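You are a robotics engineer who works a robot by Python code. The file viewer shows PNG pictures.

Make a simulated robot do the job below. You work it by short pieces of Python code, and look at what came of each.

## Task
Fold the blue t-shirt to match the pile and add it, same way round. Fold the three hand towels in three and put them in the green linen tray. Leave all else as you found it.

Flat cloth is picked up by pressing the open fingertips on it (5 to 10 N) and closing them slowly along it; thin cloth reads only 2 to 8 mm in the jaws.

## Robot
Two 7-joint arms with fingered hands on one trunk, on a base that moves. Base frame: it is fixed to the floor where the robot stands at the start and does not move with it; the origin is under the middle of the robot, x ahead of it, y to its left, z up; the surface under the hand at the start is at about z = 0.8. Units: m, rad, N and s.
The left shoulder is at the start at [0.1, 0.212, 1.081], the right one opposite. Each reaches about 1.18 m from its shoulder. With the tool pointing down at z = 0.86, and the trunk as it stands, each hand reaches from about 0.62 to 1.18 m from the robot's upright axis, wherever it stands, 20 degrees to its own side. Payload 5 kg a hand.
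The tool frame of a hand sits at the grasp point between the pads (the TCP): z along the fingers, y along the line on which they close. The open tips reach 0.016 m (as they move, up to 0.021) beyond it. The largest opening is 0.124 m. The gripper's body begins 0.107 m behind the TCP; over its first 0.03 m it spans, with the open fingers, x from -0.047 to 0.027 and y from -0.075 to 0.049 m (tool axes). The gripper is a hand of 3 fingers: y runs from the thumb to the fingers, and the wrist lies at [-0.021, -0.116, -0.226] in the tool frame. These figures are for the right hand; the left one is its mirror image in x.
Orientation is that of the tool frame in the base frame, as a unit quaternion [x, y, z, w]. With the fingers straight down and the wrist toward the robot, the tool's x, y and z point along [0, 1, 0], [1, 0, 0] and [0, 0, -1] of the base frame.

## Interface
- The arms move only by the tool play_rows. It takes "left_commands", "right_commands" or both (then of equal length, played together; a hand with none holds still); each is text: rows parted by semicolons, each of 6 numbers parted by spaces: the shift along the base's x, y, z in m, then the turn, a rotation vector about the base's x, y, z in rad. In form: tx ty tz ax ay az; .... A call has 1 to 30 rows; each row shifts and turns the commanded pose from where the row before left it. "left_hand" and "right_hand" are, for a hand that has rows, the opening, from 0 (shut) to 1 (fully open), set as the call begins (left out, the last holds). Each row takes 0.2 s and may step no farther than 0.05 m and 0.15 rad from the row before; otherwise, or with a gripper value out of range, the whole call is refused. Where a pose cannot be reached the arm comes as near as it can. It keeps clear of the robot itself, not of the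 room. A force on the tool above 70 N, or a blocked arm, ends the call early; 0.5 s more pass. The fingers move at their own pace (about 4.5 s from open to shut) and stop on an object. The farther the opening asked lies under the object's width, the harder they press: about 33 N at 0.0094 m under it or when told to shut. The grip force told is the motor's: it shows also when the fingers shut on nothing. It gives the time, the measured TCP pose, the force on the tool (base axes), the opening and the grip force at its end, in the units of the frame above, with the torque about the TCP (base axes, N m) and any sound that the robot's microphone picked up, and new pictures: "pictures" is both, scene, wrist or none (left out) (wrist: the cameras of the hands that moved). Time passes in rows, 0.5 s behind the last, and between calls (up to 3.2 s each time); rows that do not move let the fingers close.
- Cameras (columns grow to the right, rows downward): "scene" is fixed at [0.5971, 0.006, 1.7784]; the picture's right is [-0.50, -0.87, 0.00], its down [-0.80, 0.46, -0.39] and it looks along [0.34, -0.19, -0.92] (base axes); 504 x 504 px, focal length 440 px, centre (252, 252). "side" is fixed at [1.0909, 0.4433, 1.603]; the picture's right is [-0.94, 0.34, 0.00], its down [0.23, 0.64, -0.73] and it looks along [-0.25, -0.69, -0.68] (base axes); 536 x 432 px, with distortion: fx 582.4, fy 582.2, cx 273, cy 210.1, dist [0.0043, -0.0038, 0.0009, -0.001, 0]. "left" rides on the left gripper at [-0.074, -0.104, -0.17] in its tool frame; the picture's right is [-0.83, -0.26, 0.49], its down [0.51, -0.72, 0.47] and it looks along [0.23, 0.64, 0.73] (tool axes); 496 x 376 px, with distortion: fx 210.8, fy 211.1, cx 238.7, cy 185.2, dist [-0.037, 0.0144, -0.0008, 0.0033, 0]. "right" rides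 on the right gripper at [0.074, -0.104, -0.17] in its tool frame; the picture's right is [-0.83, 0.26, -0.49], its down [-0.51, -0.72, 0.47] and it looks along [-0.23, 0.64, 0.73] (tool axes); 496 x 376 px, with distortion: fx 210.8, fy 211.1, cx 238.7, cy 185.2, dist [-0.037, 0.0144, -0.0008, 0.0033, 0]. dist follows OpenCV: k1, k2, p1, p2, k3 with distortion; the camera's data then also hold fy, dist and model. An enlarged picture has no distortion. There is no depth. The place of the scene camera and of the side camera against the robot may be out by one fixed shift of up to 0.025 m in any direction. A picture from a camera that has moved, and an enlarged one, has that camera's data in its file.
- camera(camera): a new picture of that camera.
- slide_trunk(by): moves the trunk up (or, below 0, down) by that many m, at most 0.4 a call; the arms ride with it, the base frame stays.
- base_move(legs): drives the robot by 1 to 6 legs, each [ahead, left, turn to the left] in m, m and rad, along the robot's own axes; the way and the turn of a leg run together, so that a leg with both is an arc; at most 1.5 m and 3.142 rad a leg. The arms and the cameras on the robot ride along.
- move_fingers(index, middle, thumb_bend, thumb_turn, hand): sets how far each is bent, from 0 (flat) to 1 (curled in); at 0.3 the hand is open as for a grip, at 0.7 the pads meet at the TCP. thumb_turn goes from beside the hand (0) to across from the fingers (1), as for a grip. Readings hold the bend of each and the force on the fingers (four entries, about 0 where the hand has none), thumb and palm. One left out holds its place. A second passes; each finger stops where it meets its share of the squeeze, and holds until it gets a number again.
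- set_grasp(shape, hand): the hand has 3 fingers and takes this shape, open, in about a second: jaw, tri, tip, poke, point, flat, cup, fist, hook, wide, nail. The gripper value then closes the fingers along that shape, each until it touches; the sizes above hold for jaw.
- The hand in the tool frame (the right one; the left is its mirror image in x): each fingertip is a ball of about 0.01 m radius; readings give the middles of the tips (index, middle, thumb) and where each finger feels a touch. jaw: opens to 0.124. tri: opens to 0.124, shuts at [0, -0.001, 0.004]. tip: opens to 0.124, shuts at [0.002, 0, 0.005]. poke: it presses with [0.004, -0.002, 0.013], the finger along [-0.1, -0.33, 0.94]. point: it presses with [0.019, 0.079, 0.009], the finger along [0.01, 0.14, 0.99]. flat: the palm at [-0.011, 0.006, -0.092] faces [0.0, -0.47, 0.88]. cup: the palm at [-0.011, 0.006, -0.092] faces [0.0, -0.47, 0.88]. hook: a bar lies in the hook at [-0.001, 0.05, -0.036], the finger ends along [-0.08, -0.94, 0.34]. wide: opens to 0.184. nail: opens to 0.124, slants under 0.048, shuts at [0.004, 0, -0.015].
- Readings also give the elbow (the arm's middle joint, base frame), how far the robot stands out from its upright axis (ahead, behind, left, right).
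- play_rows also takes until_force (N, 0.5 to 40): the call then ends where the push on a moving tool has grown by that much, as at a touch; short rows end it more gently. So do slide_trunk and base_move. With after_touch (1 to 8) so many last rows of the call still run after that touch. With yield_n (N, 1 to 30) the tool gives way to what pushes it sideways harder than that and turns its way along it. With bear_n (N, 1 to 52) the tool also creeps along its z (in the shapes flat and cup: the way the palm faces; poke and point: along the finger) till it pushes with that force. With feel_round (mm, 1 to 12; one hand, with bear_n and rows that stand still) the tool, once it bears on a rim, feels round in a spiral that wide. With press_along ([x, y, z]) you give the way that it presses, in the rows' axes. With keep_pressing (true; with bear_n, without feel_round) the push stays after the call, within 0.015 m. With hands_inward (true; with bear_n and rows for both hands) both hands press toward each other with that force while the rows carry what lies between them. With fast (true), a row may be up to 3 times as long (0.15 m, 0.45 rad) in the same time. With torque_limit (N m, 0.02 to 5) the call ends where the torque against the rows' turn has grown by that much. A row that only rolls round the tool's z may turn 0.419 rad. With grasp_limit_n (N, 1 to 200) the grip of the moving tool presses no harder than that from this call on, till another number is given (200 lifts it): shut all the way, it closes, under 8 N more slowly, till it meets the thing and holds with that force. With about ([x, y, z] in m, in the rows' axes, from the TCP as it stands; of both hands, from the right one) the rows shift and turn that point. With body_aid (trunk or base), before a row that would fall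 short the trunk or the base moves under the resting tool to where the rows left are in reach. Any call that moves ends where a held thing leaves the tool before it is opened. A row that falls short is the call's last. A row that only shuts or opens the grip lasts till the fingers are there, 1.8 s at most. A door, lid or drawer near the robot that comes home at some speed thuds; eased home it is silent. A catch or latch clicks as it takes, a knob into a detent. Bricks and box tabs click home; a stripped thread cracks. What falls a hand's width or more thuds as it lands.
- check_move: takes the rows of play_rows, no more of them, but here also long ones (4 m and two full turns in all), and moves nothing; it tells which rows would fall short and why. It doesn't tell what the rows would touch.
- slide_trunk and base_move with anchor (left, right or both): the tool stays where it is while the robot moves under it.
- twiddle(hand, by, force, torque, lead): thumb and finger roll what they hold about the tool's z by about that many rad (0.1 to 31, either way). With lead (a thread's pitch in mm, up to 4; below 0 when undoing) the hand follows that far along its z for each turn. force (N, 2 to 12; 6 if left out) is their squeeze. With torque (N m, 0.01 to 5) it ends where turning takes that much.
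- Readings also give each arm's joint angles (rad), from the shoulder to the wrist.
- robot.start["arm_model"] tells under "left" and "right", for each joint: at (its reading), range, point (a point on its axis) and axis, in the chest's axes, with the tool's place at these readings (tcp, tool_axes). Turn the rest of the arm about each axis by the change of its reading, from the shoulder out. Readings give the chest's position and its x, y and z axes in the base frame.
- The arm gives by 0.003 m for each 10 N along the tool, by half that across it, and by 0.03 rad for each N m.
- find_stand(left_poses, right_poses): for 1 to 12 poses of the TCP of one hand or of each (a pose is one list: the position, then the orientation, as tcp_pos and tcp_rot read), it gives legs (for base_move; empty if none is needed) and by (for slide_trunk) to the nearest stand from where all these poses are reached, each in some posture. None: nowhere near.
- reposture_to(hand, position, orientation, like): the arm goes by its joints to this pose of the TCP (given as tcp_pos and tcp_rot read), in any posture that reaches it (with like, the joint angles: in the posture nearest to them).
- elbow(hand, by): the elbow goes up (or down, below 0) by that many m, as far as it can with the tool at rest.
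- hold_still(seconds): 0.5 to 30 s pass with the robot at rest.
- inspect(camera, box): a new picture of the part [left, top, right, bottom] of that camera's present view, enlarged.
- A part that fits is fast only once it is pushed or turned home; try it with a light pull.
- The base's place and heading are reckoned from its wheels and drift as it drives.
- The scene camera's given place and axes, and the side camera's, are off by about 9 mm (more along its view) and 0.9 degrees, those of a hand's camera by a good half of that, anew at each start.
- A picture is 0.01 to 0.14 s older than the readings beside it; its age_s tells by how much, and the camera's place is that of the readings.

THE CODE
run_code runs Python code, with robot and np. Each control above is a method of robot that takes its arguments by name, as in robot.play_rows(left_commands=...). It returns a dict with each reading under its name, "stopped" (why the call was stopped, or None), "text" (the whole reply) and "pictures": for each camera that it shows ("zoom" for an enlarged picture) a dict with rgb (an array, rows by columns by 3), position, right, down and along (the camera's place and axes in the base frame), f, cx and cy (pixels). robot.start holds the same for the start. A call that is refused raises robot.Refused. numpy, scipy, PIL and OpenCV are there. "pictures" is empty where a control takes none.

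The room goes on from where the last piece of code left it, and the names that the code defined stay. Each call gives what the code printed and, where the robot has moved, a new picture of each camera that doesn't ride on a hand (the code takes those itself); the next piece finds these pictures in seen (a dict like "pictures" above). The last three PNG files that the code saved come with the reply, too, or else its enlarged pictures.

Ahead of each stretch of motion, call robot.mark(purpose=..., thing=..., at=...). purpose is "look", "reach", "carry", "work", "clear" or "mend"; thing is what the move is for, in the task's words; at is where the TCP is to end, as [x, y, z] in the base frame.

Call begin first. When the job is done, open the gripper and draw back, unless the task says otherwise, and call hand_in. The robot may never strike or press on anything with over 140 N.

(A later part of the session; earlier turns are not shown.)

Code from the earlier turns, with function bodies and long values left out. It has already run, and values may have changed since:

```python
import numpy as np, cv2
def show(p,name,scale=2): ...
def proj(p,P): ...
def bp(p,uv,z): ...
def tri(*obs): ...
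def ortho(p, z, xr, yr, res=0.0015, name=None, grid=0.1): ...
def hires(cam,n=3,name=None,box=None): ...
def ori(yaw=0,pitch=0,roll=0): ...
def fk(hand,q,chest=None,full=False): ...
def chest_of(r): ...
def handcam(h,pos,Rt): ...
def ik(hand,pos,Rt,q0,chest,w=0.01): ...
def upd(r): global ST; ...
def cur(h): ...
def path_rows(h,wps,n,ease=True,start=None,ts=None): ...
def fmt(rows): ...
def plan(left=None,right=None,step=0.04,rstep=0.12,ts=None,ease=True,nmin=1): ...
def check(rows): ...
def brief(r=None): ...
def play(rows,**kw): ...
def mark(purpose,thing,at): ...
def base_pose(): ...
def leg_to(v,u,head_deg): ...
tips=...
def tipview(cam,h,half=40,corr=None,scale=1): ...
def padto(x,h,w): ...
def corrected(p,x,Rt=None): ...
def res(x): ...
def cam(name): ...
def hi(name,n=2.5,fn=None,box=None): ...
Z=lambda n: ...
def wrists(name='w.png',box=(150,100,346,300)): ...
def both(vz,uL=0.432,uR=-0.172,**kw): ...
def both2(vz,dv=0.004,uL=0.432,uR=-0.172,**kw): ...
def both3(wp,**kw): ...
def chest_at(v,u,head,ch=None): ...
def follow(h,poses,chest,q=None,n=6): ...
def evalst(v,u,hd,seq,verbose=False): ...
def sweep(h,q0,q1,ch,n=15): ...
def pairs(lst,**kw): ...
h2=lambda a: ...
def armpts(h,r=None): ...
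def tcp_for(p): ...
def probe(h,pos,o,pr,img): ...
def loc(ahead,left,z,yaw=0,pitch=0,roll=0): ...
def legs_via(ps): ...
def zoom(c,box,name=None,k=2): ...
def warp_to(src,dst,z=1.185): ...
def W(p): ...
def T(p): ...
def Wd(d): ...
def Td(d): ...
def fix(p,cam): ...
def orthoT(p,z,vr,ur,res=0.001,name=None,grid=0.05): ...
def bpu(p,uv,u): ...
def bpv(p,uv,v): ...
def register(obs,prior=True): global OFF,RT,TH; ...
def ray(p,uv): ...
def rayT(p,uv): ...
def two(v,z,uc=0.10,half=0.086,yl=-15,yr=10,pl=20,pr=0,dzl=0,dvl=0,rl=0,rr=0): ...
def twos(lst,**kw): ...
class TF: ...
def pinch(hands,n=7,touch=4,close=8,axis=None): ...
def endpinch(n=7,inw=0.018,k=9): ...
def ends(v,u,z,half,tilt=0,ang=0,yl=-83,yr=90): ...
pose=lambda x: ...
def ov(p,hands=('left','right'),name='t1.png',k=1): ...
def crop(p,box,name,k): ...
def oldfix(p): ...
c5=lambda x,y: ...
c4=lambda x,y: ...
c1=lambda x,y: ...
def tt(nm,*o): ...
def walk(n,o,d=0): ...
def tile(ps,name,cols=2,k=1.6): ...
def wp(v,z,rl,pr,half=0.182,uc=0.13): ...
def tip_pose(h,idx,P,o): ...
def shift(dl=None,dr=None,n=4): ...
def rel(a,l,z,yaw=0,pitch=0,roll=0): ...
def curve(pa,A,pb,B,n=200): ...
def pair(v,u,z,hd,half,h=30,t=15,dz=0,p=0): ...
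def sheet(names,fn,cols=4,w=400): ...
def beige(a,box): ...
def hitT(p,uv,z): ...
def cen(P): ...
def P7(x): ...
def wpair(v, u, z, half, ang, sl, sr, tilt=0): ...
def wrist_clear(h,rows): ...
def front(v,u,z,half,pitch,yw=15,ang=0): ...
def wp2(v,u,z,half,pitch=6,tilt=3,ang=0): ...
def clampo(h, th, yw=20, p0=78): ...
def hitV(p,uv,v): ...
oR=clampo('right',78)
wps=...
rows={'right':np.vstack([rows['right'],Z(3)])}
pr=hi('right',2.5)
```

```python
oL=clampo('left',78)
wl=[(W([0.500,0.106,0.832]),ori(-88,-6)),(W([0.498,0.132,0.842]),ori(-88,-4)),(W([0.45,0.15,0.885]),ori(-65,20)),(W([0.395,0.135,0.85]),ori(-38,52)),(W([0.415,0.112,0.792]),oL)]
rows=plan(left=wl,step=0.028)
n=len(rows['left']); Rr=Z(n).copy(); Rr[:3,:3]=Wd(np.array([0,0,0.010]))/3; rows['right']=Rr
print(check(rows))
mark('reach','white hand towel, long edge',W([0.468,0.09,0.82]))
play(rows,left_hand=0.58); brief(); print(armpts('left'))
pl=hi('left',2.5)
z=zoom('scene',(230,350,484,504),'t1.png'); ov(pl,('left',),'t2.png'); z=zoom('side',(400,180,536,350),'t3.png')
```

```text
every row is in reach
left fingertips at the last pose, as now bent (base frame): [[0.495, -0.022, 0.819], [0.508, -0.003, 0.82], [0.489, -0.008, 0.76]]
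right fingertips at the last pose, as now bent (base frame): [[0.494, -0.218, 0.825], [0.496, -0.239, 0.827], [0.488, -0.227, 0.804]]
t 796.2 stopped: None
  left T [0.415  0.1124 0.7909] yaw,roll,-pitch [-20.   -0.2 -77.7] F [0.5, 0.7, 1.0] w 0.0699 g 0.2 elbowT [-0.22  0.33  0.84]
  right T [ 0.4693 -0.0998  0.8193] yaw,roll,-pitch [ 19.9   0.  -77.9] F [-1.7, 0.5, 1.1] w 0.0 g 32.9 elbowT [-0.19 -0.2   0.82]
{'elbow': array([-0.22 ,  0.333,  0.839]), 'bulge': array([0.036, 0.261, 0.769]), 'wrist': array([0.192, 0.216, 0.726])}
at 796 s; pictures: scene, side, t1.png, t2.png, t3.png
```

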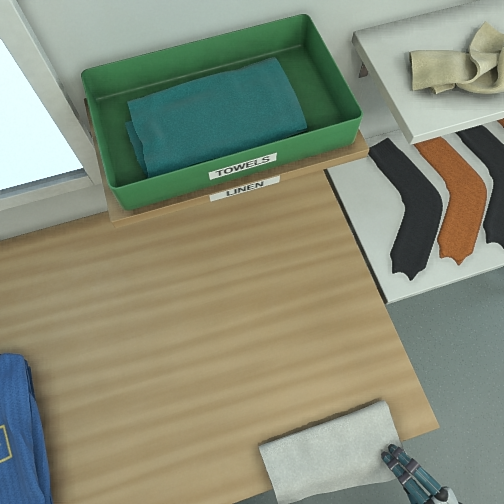

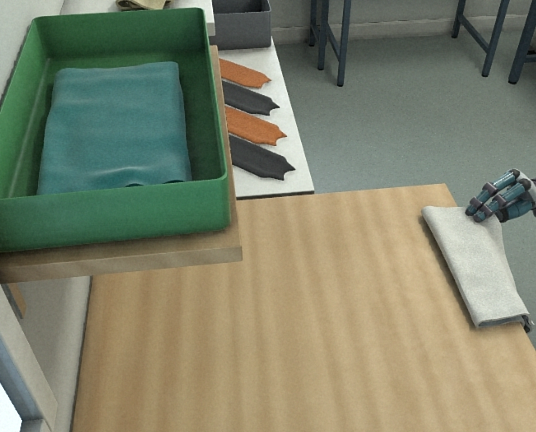

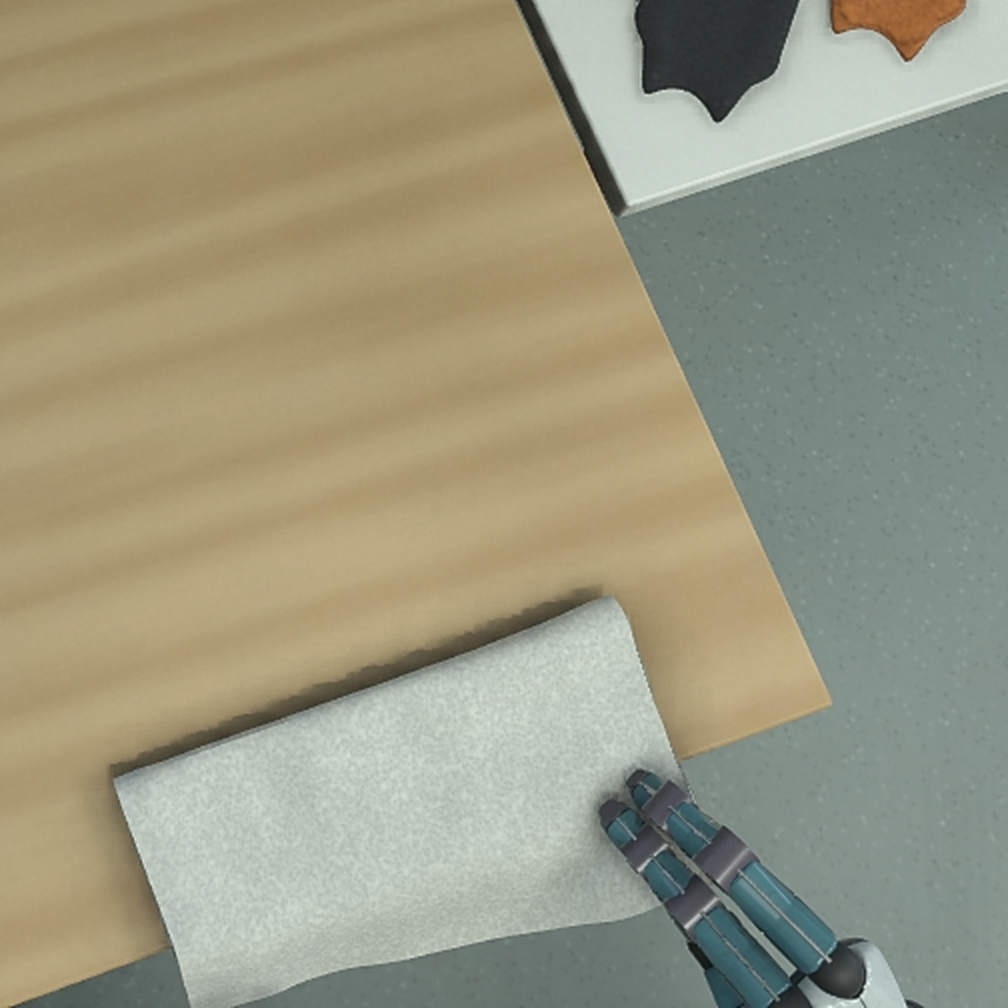

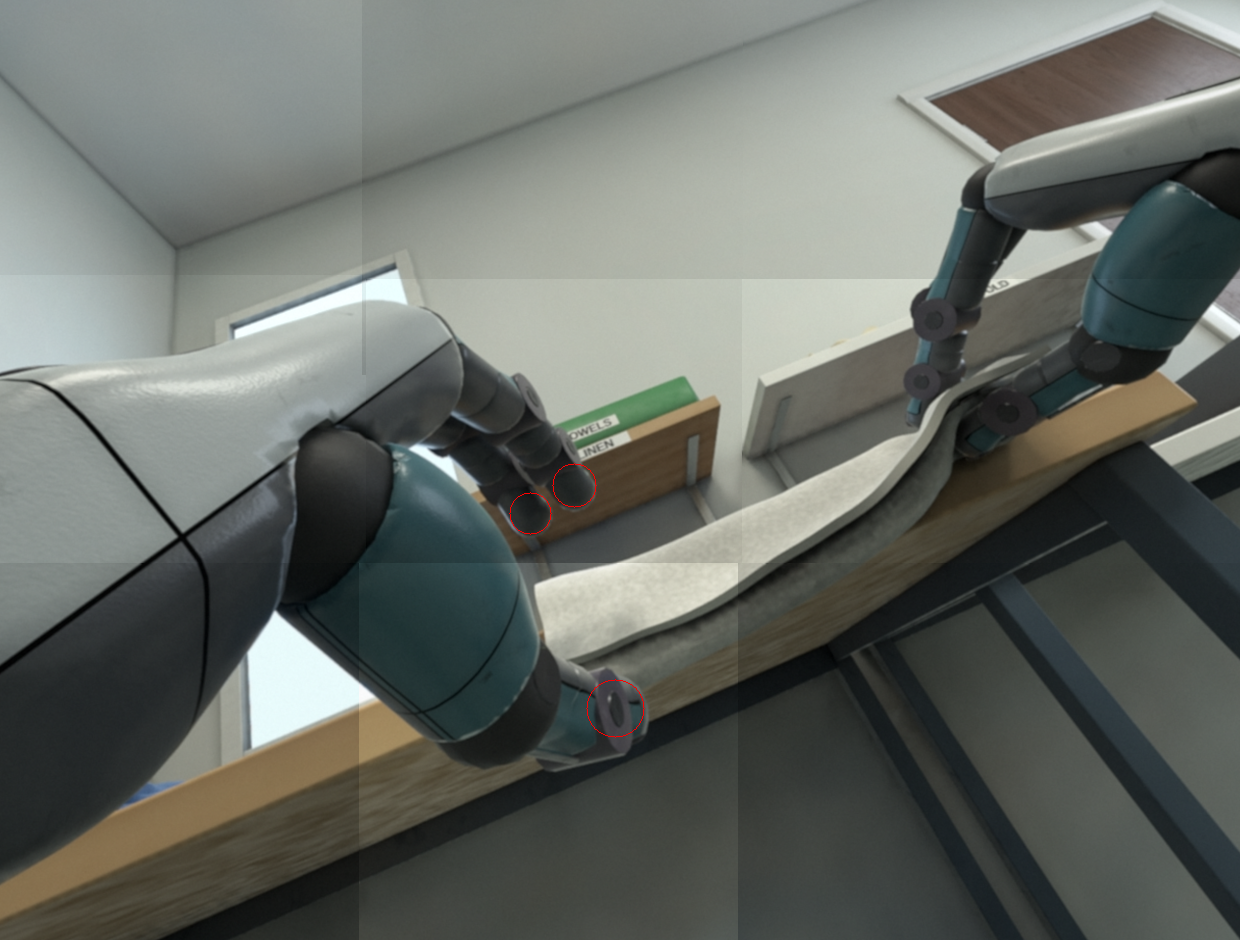

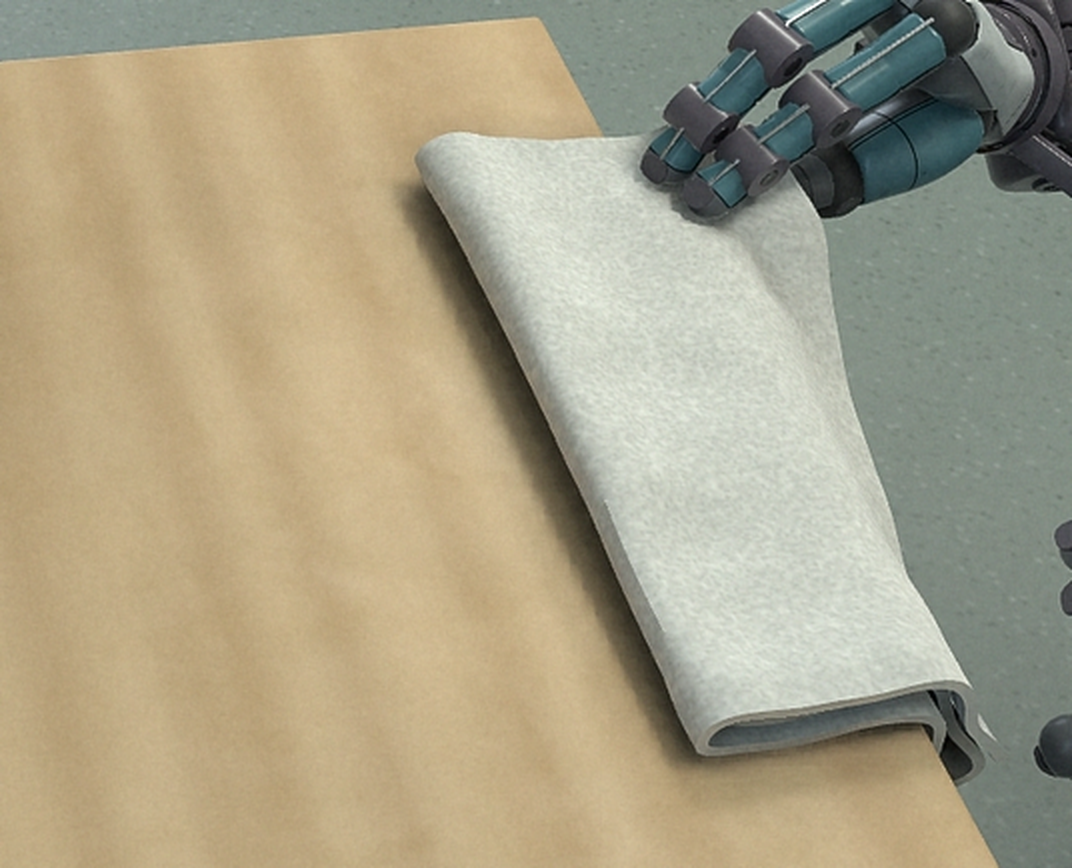

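```python
for nm,uv,v in [('loop bottom',(645,682),0.468),('loop bottom',(720,640),0.468),('flap',(620,645),0.455),('table bottom',(700,697),0.483)]: print(nm,hitV(pl,uv,v))
play(plan(left=[(W([0.445,0.100,0.789]),oL),(W([0.4755,0.088,0.789]),oL)],step=0.012),left_hand=0.68); brief()
print(T(tips('left')).round(4))
pl=hi('left',2.5); ov(pl,('left',),'t1.png'); z=zoom('side',(460,270,536,350),'t2.png')
```

```text
loop bottom [0.468  0.1012 0.7533]
loop bottom [0.468  0.0628 0.757 ]
flap [0.455  0.1054 0.7697]
table bottom [0.483  0.0802 0.7396]
t 798.0 stopped: None
  left T [0.4764 0.0879 0.7882] yaw,roll,-pitch [-20.1   0.3 -78.1] F [0.2, 0.5, 0.5] w 0.0855 g 0.0 elbowT [-0.16  0.31  0.82]
  right T [ 0.4693 -0.0999  0.8192] yaw,roll,-pitch [ 19.9   0.  -77.9] F [-1.8, 0.6, 1.4] w 0.0 g 32.8 elbowT [-0.19 -0.2   0.82]
[[0.487  0.0738 0.8368]
 [0.4964 0.0972 0.8369]
 [0.47   0.09   0.7357]]
at 798 s; pictures: scene, side, t1.png, t2.png
```

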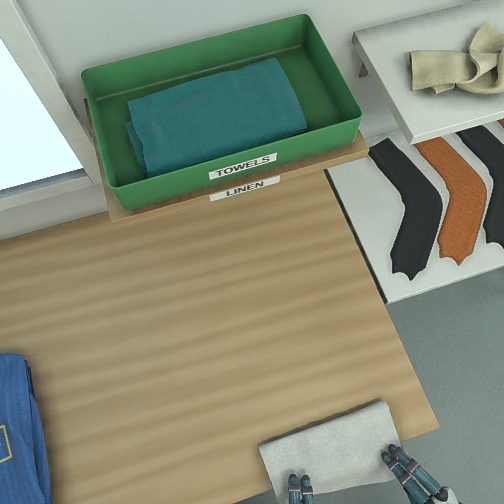

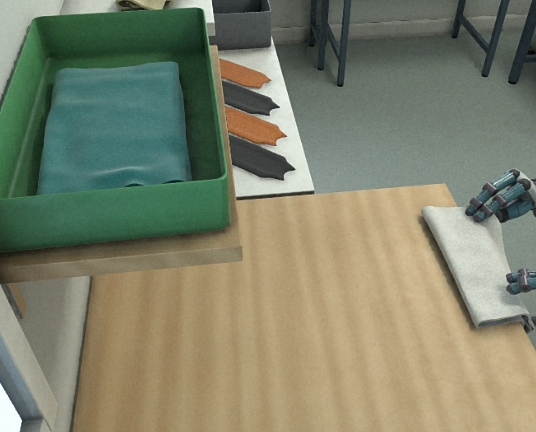

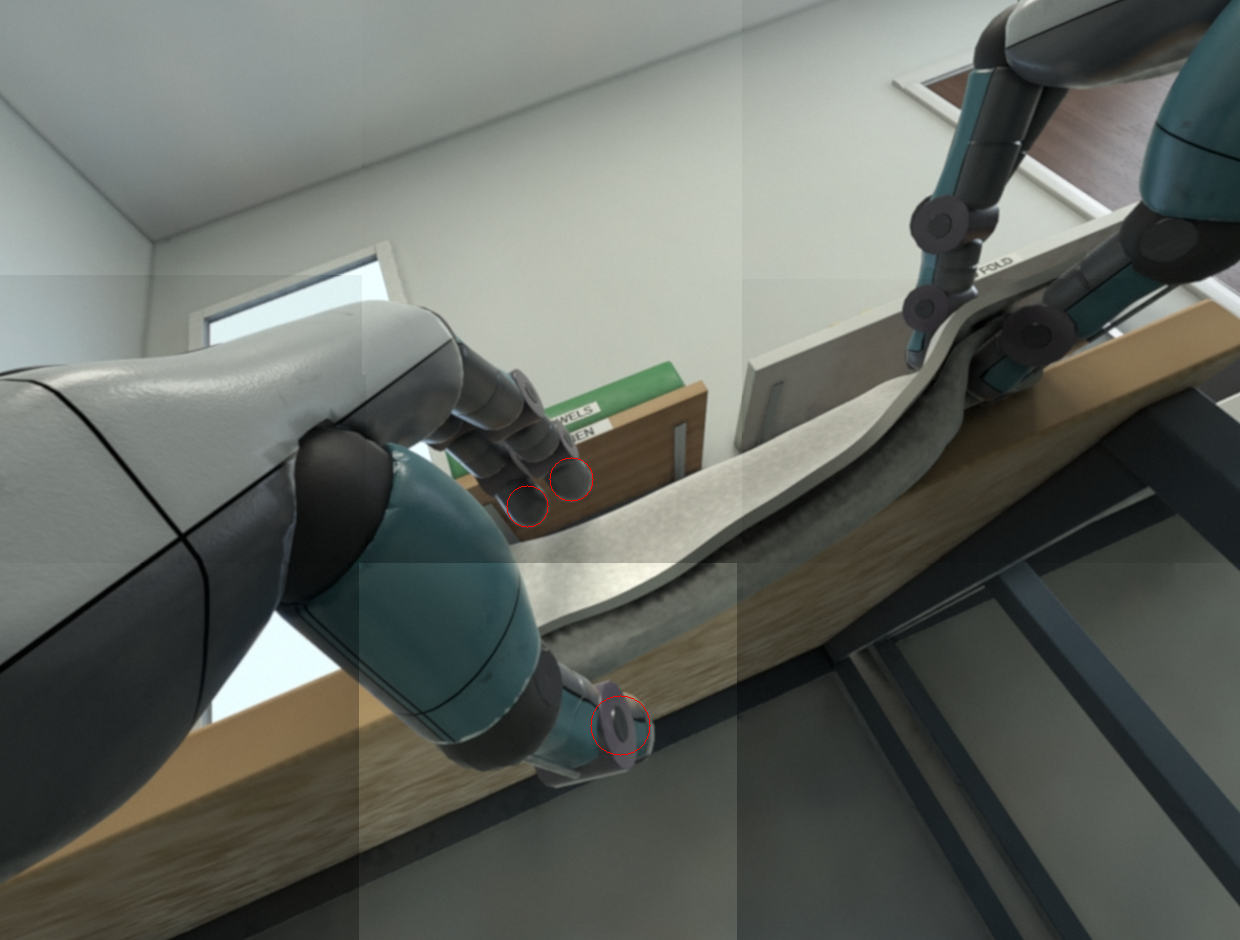

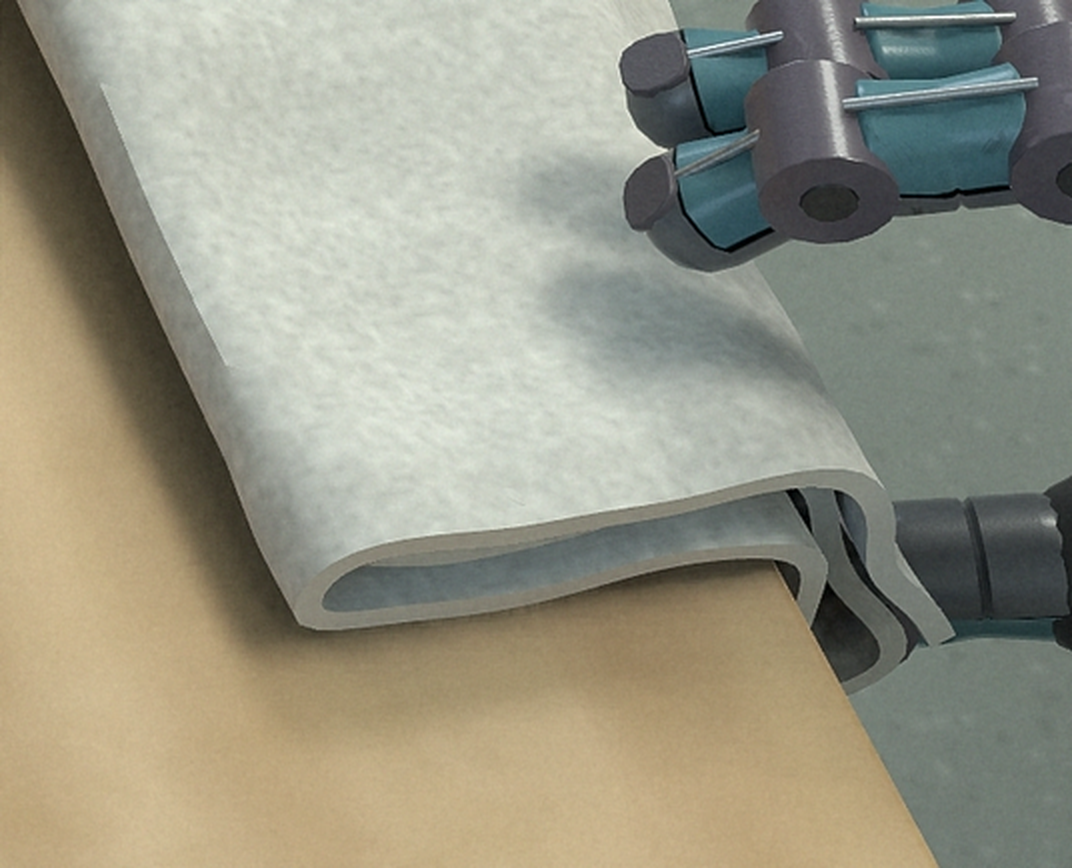

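```python
wps=[(W([v+0.0064,0.088,z+0.0525]),oL) for v,z in [(0.470,0.746),(0.461,0.760),(0.451,0.775),(0.447,0.788),(0.455,0.792),(0.466,0.790)]]
play(plan(left=wps,step=0.008)); brief()
print(T(tips('left')).round(4))
pl=hi('left',2.5); ov(pl,('left',),'t1.png'); z=zoom('side',(460,260,536,350),'t2.png'); pr=hi('right',2.5); ov(pr,('left',),'t3.png')
```

```text
t 801.0 stopped: None
  left T [0.4722 0.0881 0.8425] yaw,roll,-pitch [-19.8  -0.3 -78.1] F [-0.6, 0.4, 0.8] w 0.0855 g 0.0 elbowT [-0.17  0.32  0.82]
  right T [ 0.4693 -0.0998  0.8192] yaw,roll,-pitch [ 19.9   0.  -77.9] F [-1.7, 0.6, 1.5] w 0.0 g 32.7 elbowT [-0.19 -0.2   0.82]
[[0.4831 0.0746 0.8912]
 [0.4923 0.098  0.8911]
 [0.4657 0.0896 0.79  ]]
at 801 s; pictures: scene, side, t1.png, t2.png, t3.png
```

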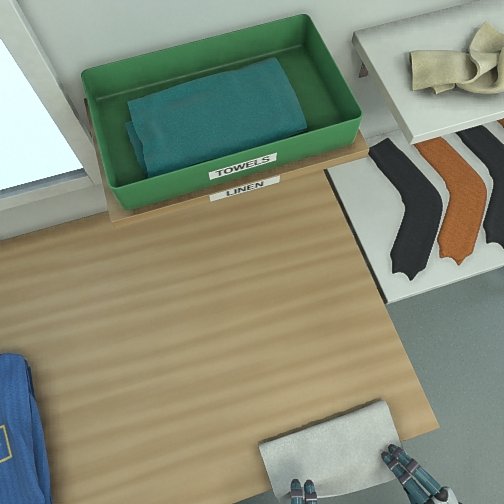

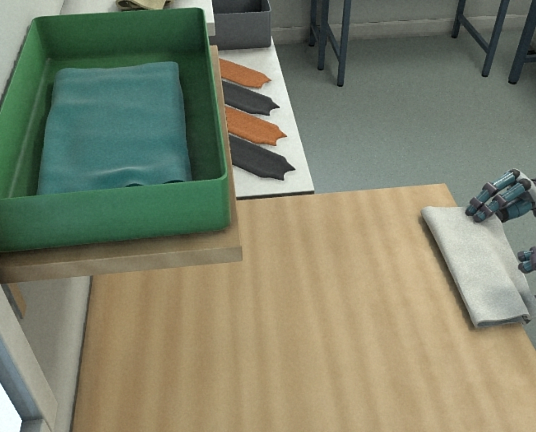

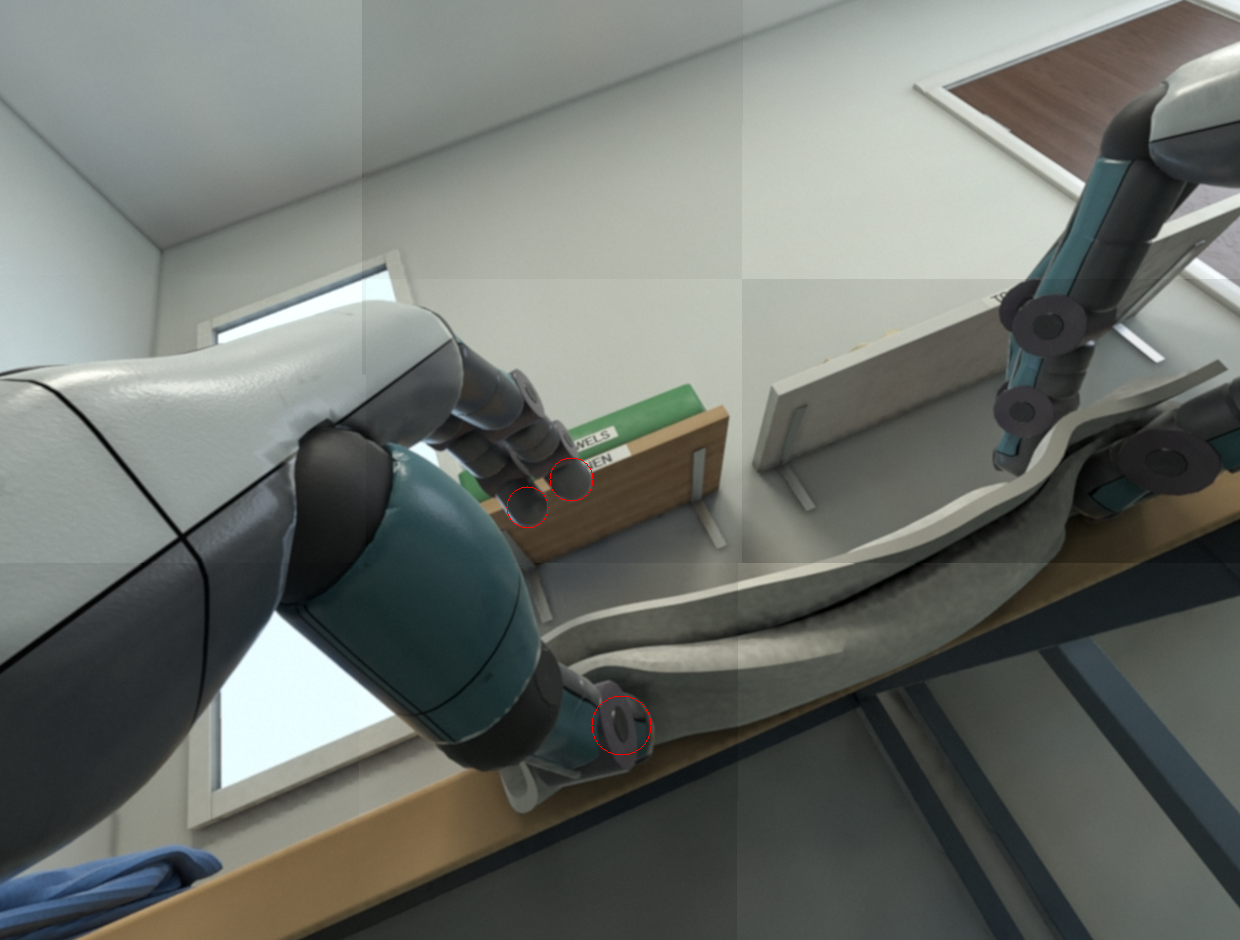

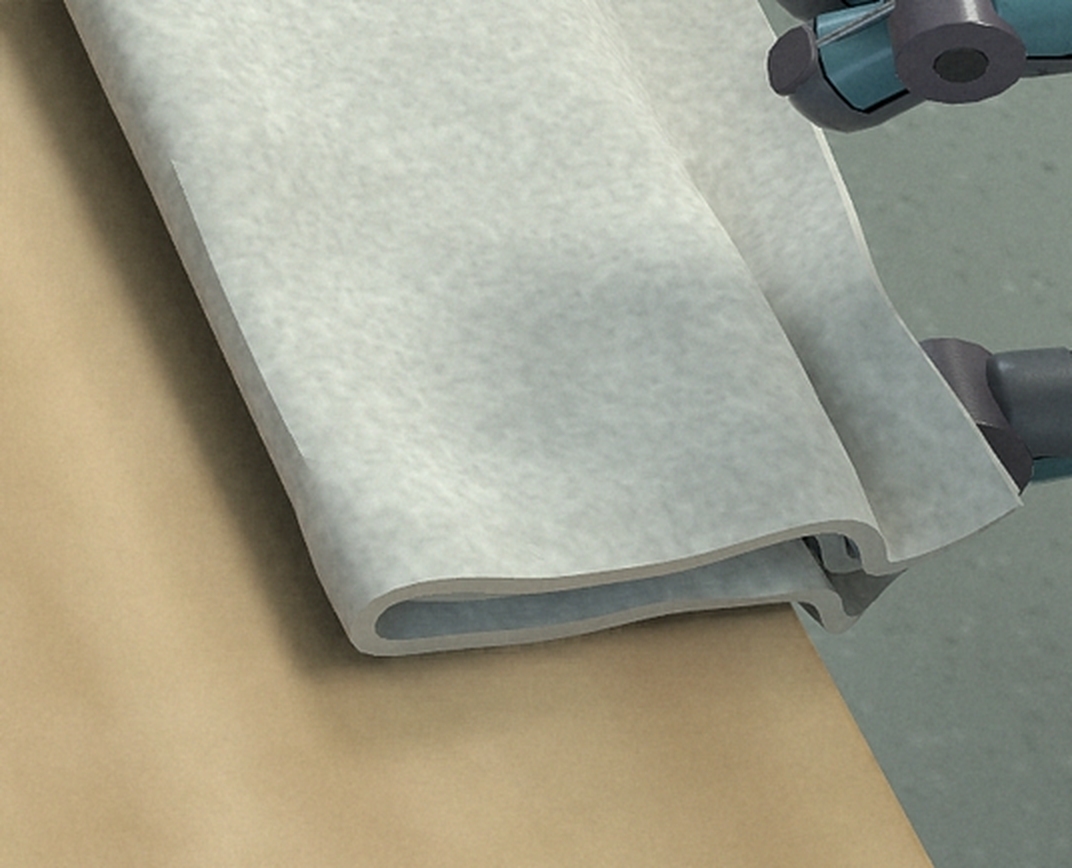

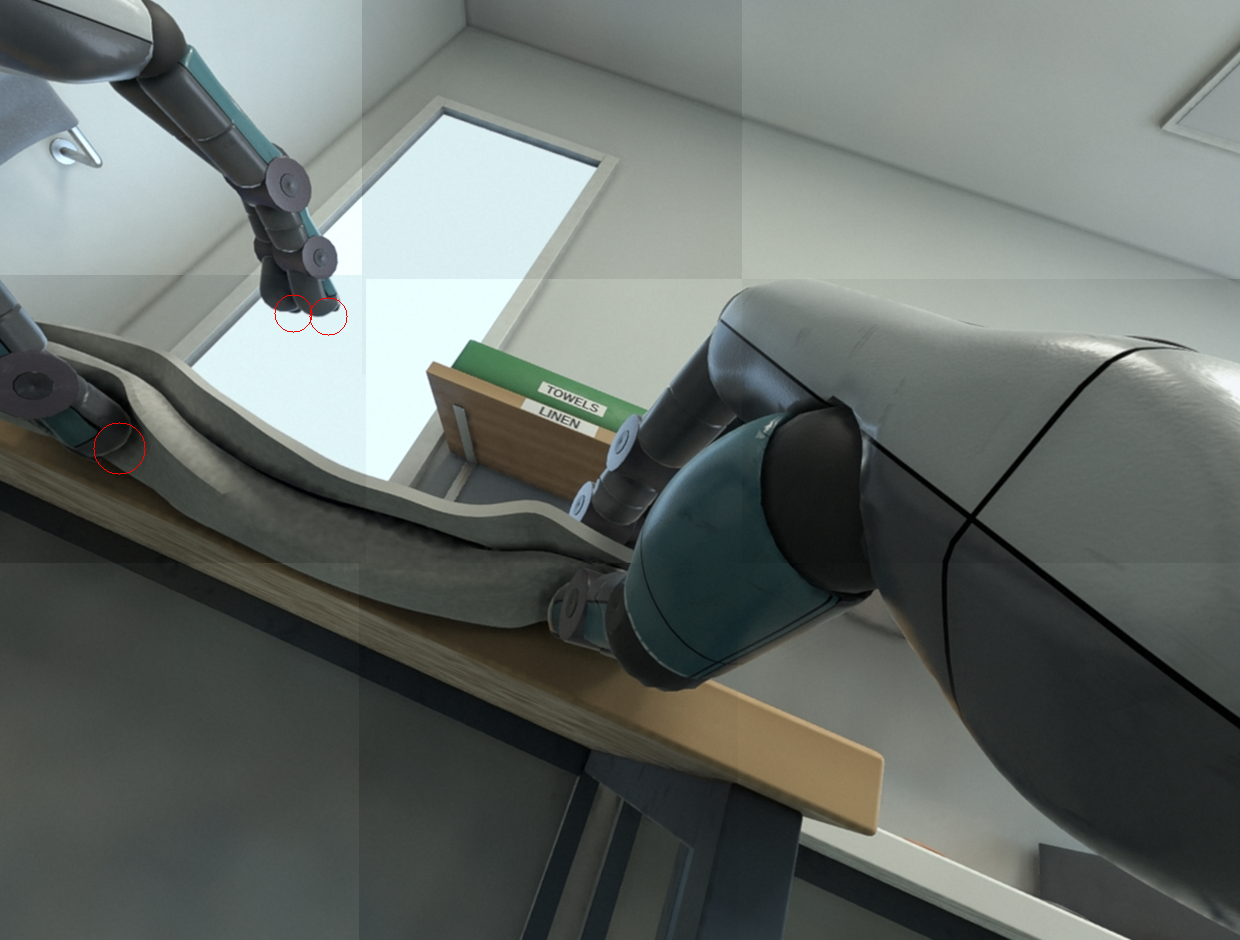

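```python
rows=plan(left=[(W([0.466,0.088,0.820]),oL)],nmin=15,ease=False)
rows={'left':np.vstack([rows['left'],Z(3)])}
mark('work','white hand towel, long edge',W([0.466,0.088,0.82]))
play(rows,left_hand=0); brief()
pl=hi('left',2.5); show(pl,'t1.png',1); z=zoom('side',(400,180,536,350),'t2.png'); pr=hi('right',2.5); show(pr,'t3.png',1)
```

```text
t 804.6 stopped: None
  left T [0.4653 0.088  0.8199] yaw,roll,-pitch [-19.8  -0.  -77.9] F [0.4, 0.5, 0.7] w 0.0 g 32.9 elbowT [-0.18  0.32  0.82]
  right T [ 0.4693 -0.0999  0.8192] yaw,roll,-pitch [ 19.8   0.1 -77.9] F [-1.6, 0.6, 1.3] w 0.0 g 33.3 elbowT [-0.19 -0.2   0.82]
at 805 s; pictures: scene, side, t1.png, t2.png, t3.png
```

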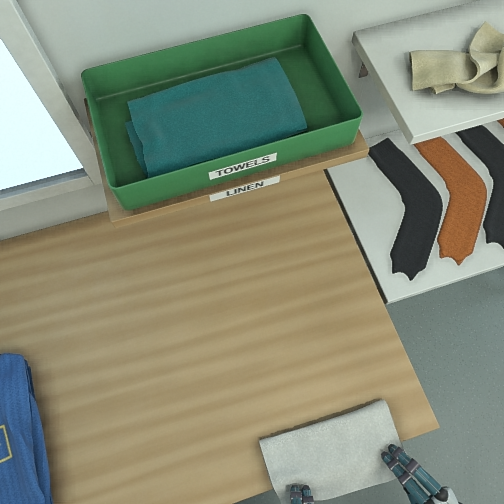

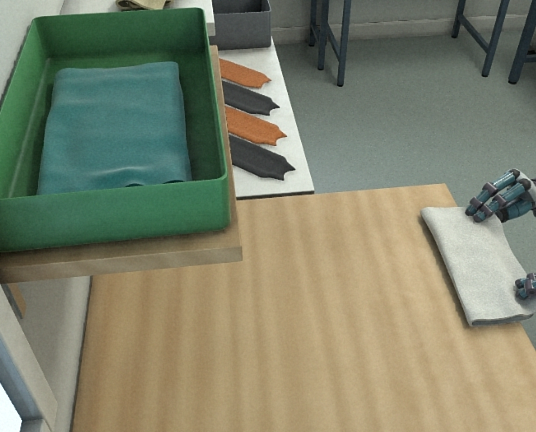

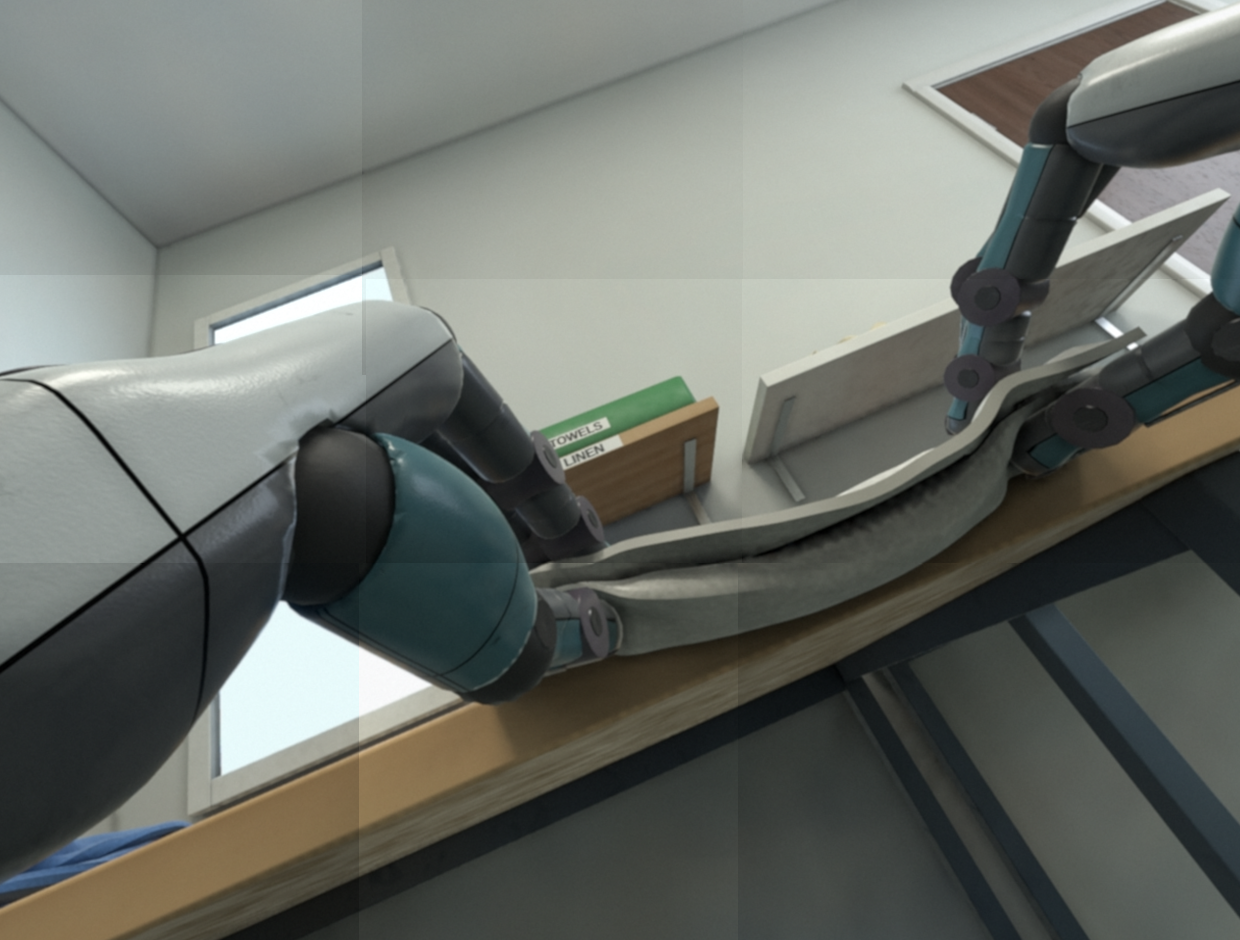

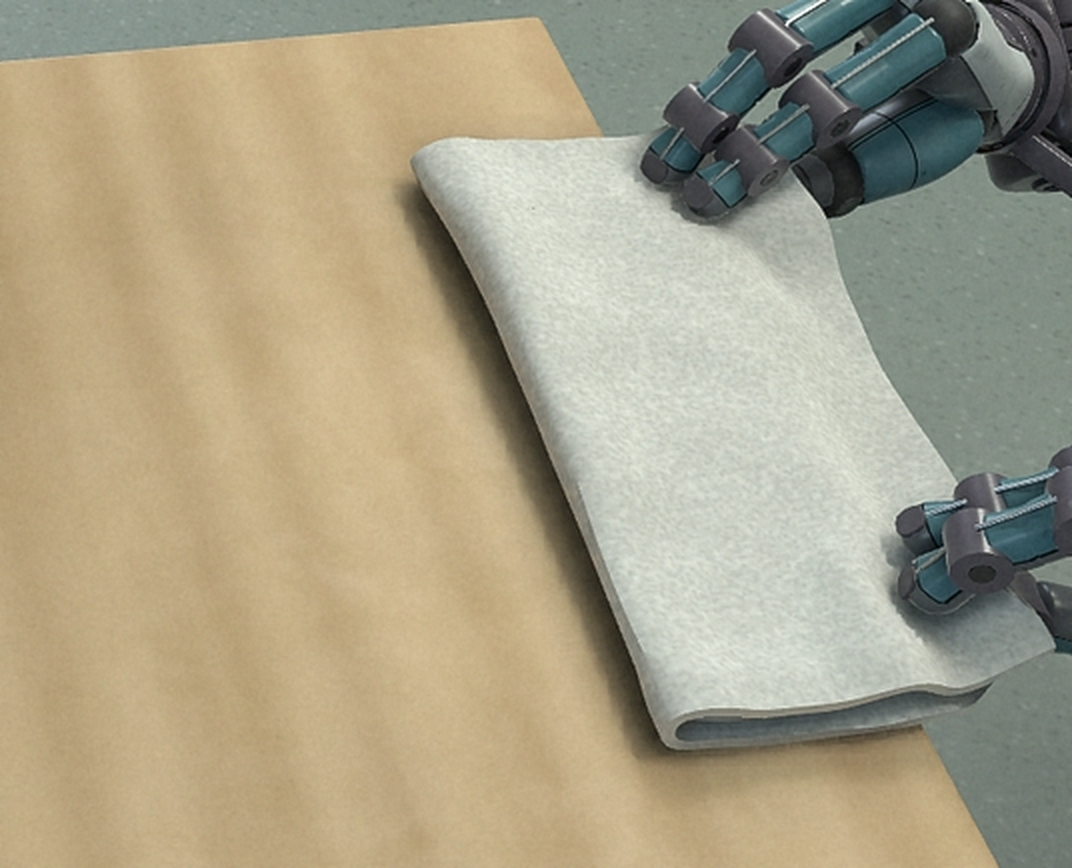

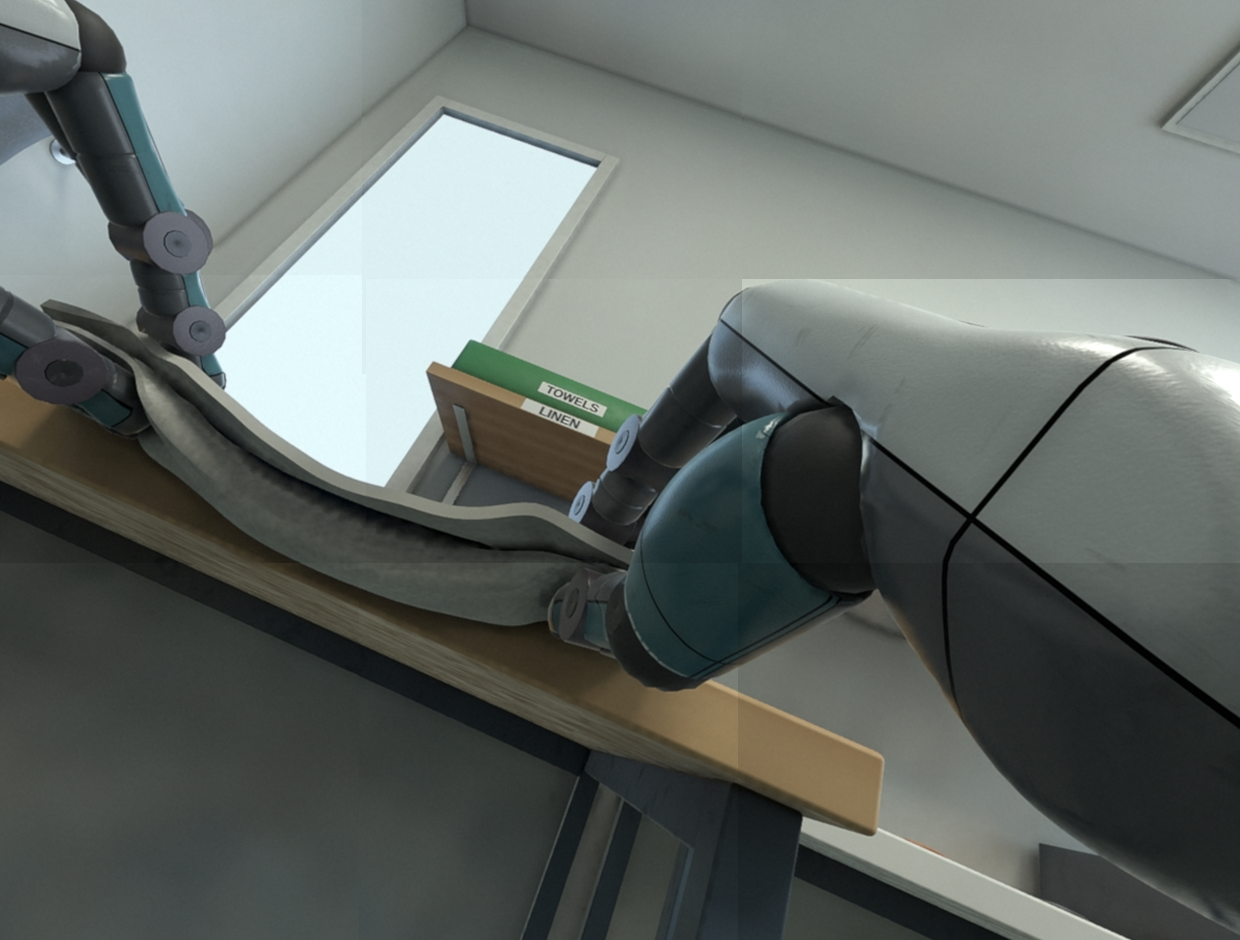

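```python
def cl2(v,u,z,th,half=0.095,yw=20):
    return (W([v,u+half,z]),clampo('left',th,yw)),(W([v,u-half,z]),clampo('right',th,yw))
mark('carry','white hand towel',cl2(1.04,0.035,1.235,38)[1][0])
seq=[cl2(0.472,-0.006,0.85,74,0.0945),cl2(0.50,-0.004,0.90,62),cl2(0.555,0.0,0.97,50),cl2(0.62,0.005,1.06,45)]
rows=twos(seq,step=0.025); print(check(rows))
play(rows); brief()
pl=hi('left',2.5); show(pl,'t1.png',1); pd=hi('side',2.5); show(pd,'t2.png',1); pr=hi('right',2.5); show(pr,'t3.png',1)
```

```text
every row is in reach
left fingertips at the last pose, as now bent (base frame): [[0.687, -0.085, 1.062], [0.698, -0.067, 1.056], [0.676, -0.072, 1.045]]
right fingertips at the last pose, as now bent (base frame): [[0.644, -0.248, 1.063], [0.646, -0.27, 1.059], [0.627, -0.254, 1.046]]
t 808.5 stopped: None
  left T [0.6204 0.1002 1.0594] yaw,roll,-pitch [-17.2 -10.6 -46.6] F [-0.1, -0.1, 0.7] w 0.0 g 33.0 elbowT [0.08 0.34 0.84]
  right T [ 0.6204 -0.0906  1.0593] yaw,roll,-pitch [ 17.1  10.7 -46.8] F [-0.9, 0.5, 0.0] w 0.0 g 32.4 elbowT [ 0.2  -0.58  1.21]
at 810 s; pictures: scene, side, t1.png, t2.png, t3.png
```

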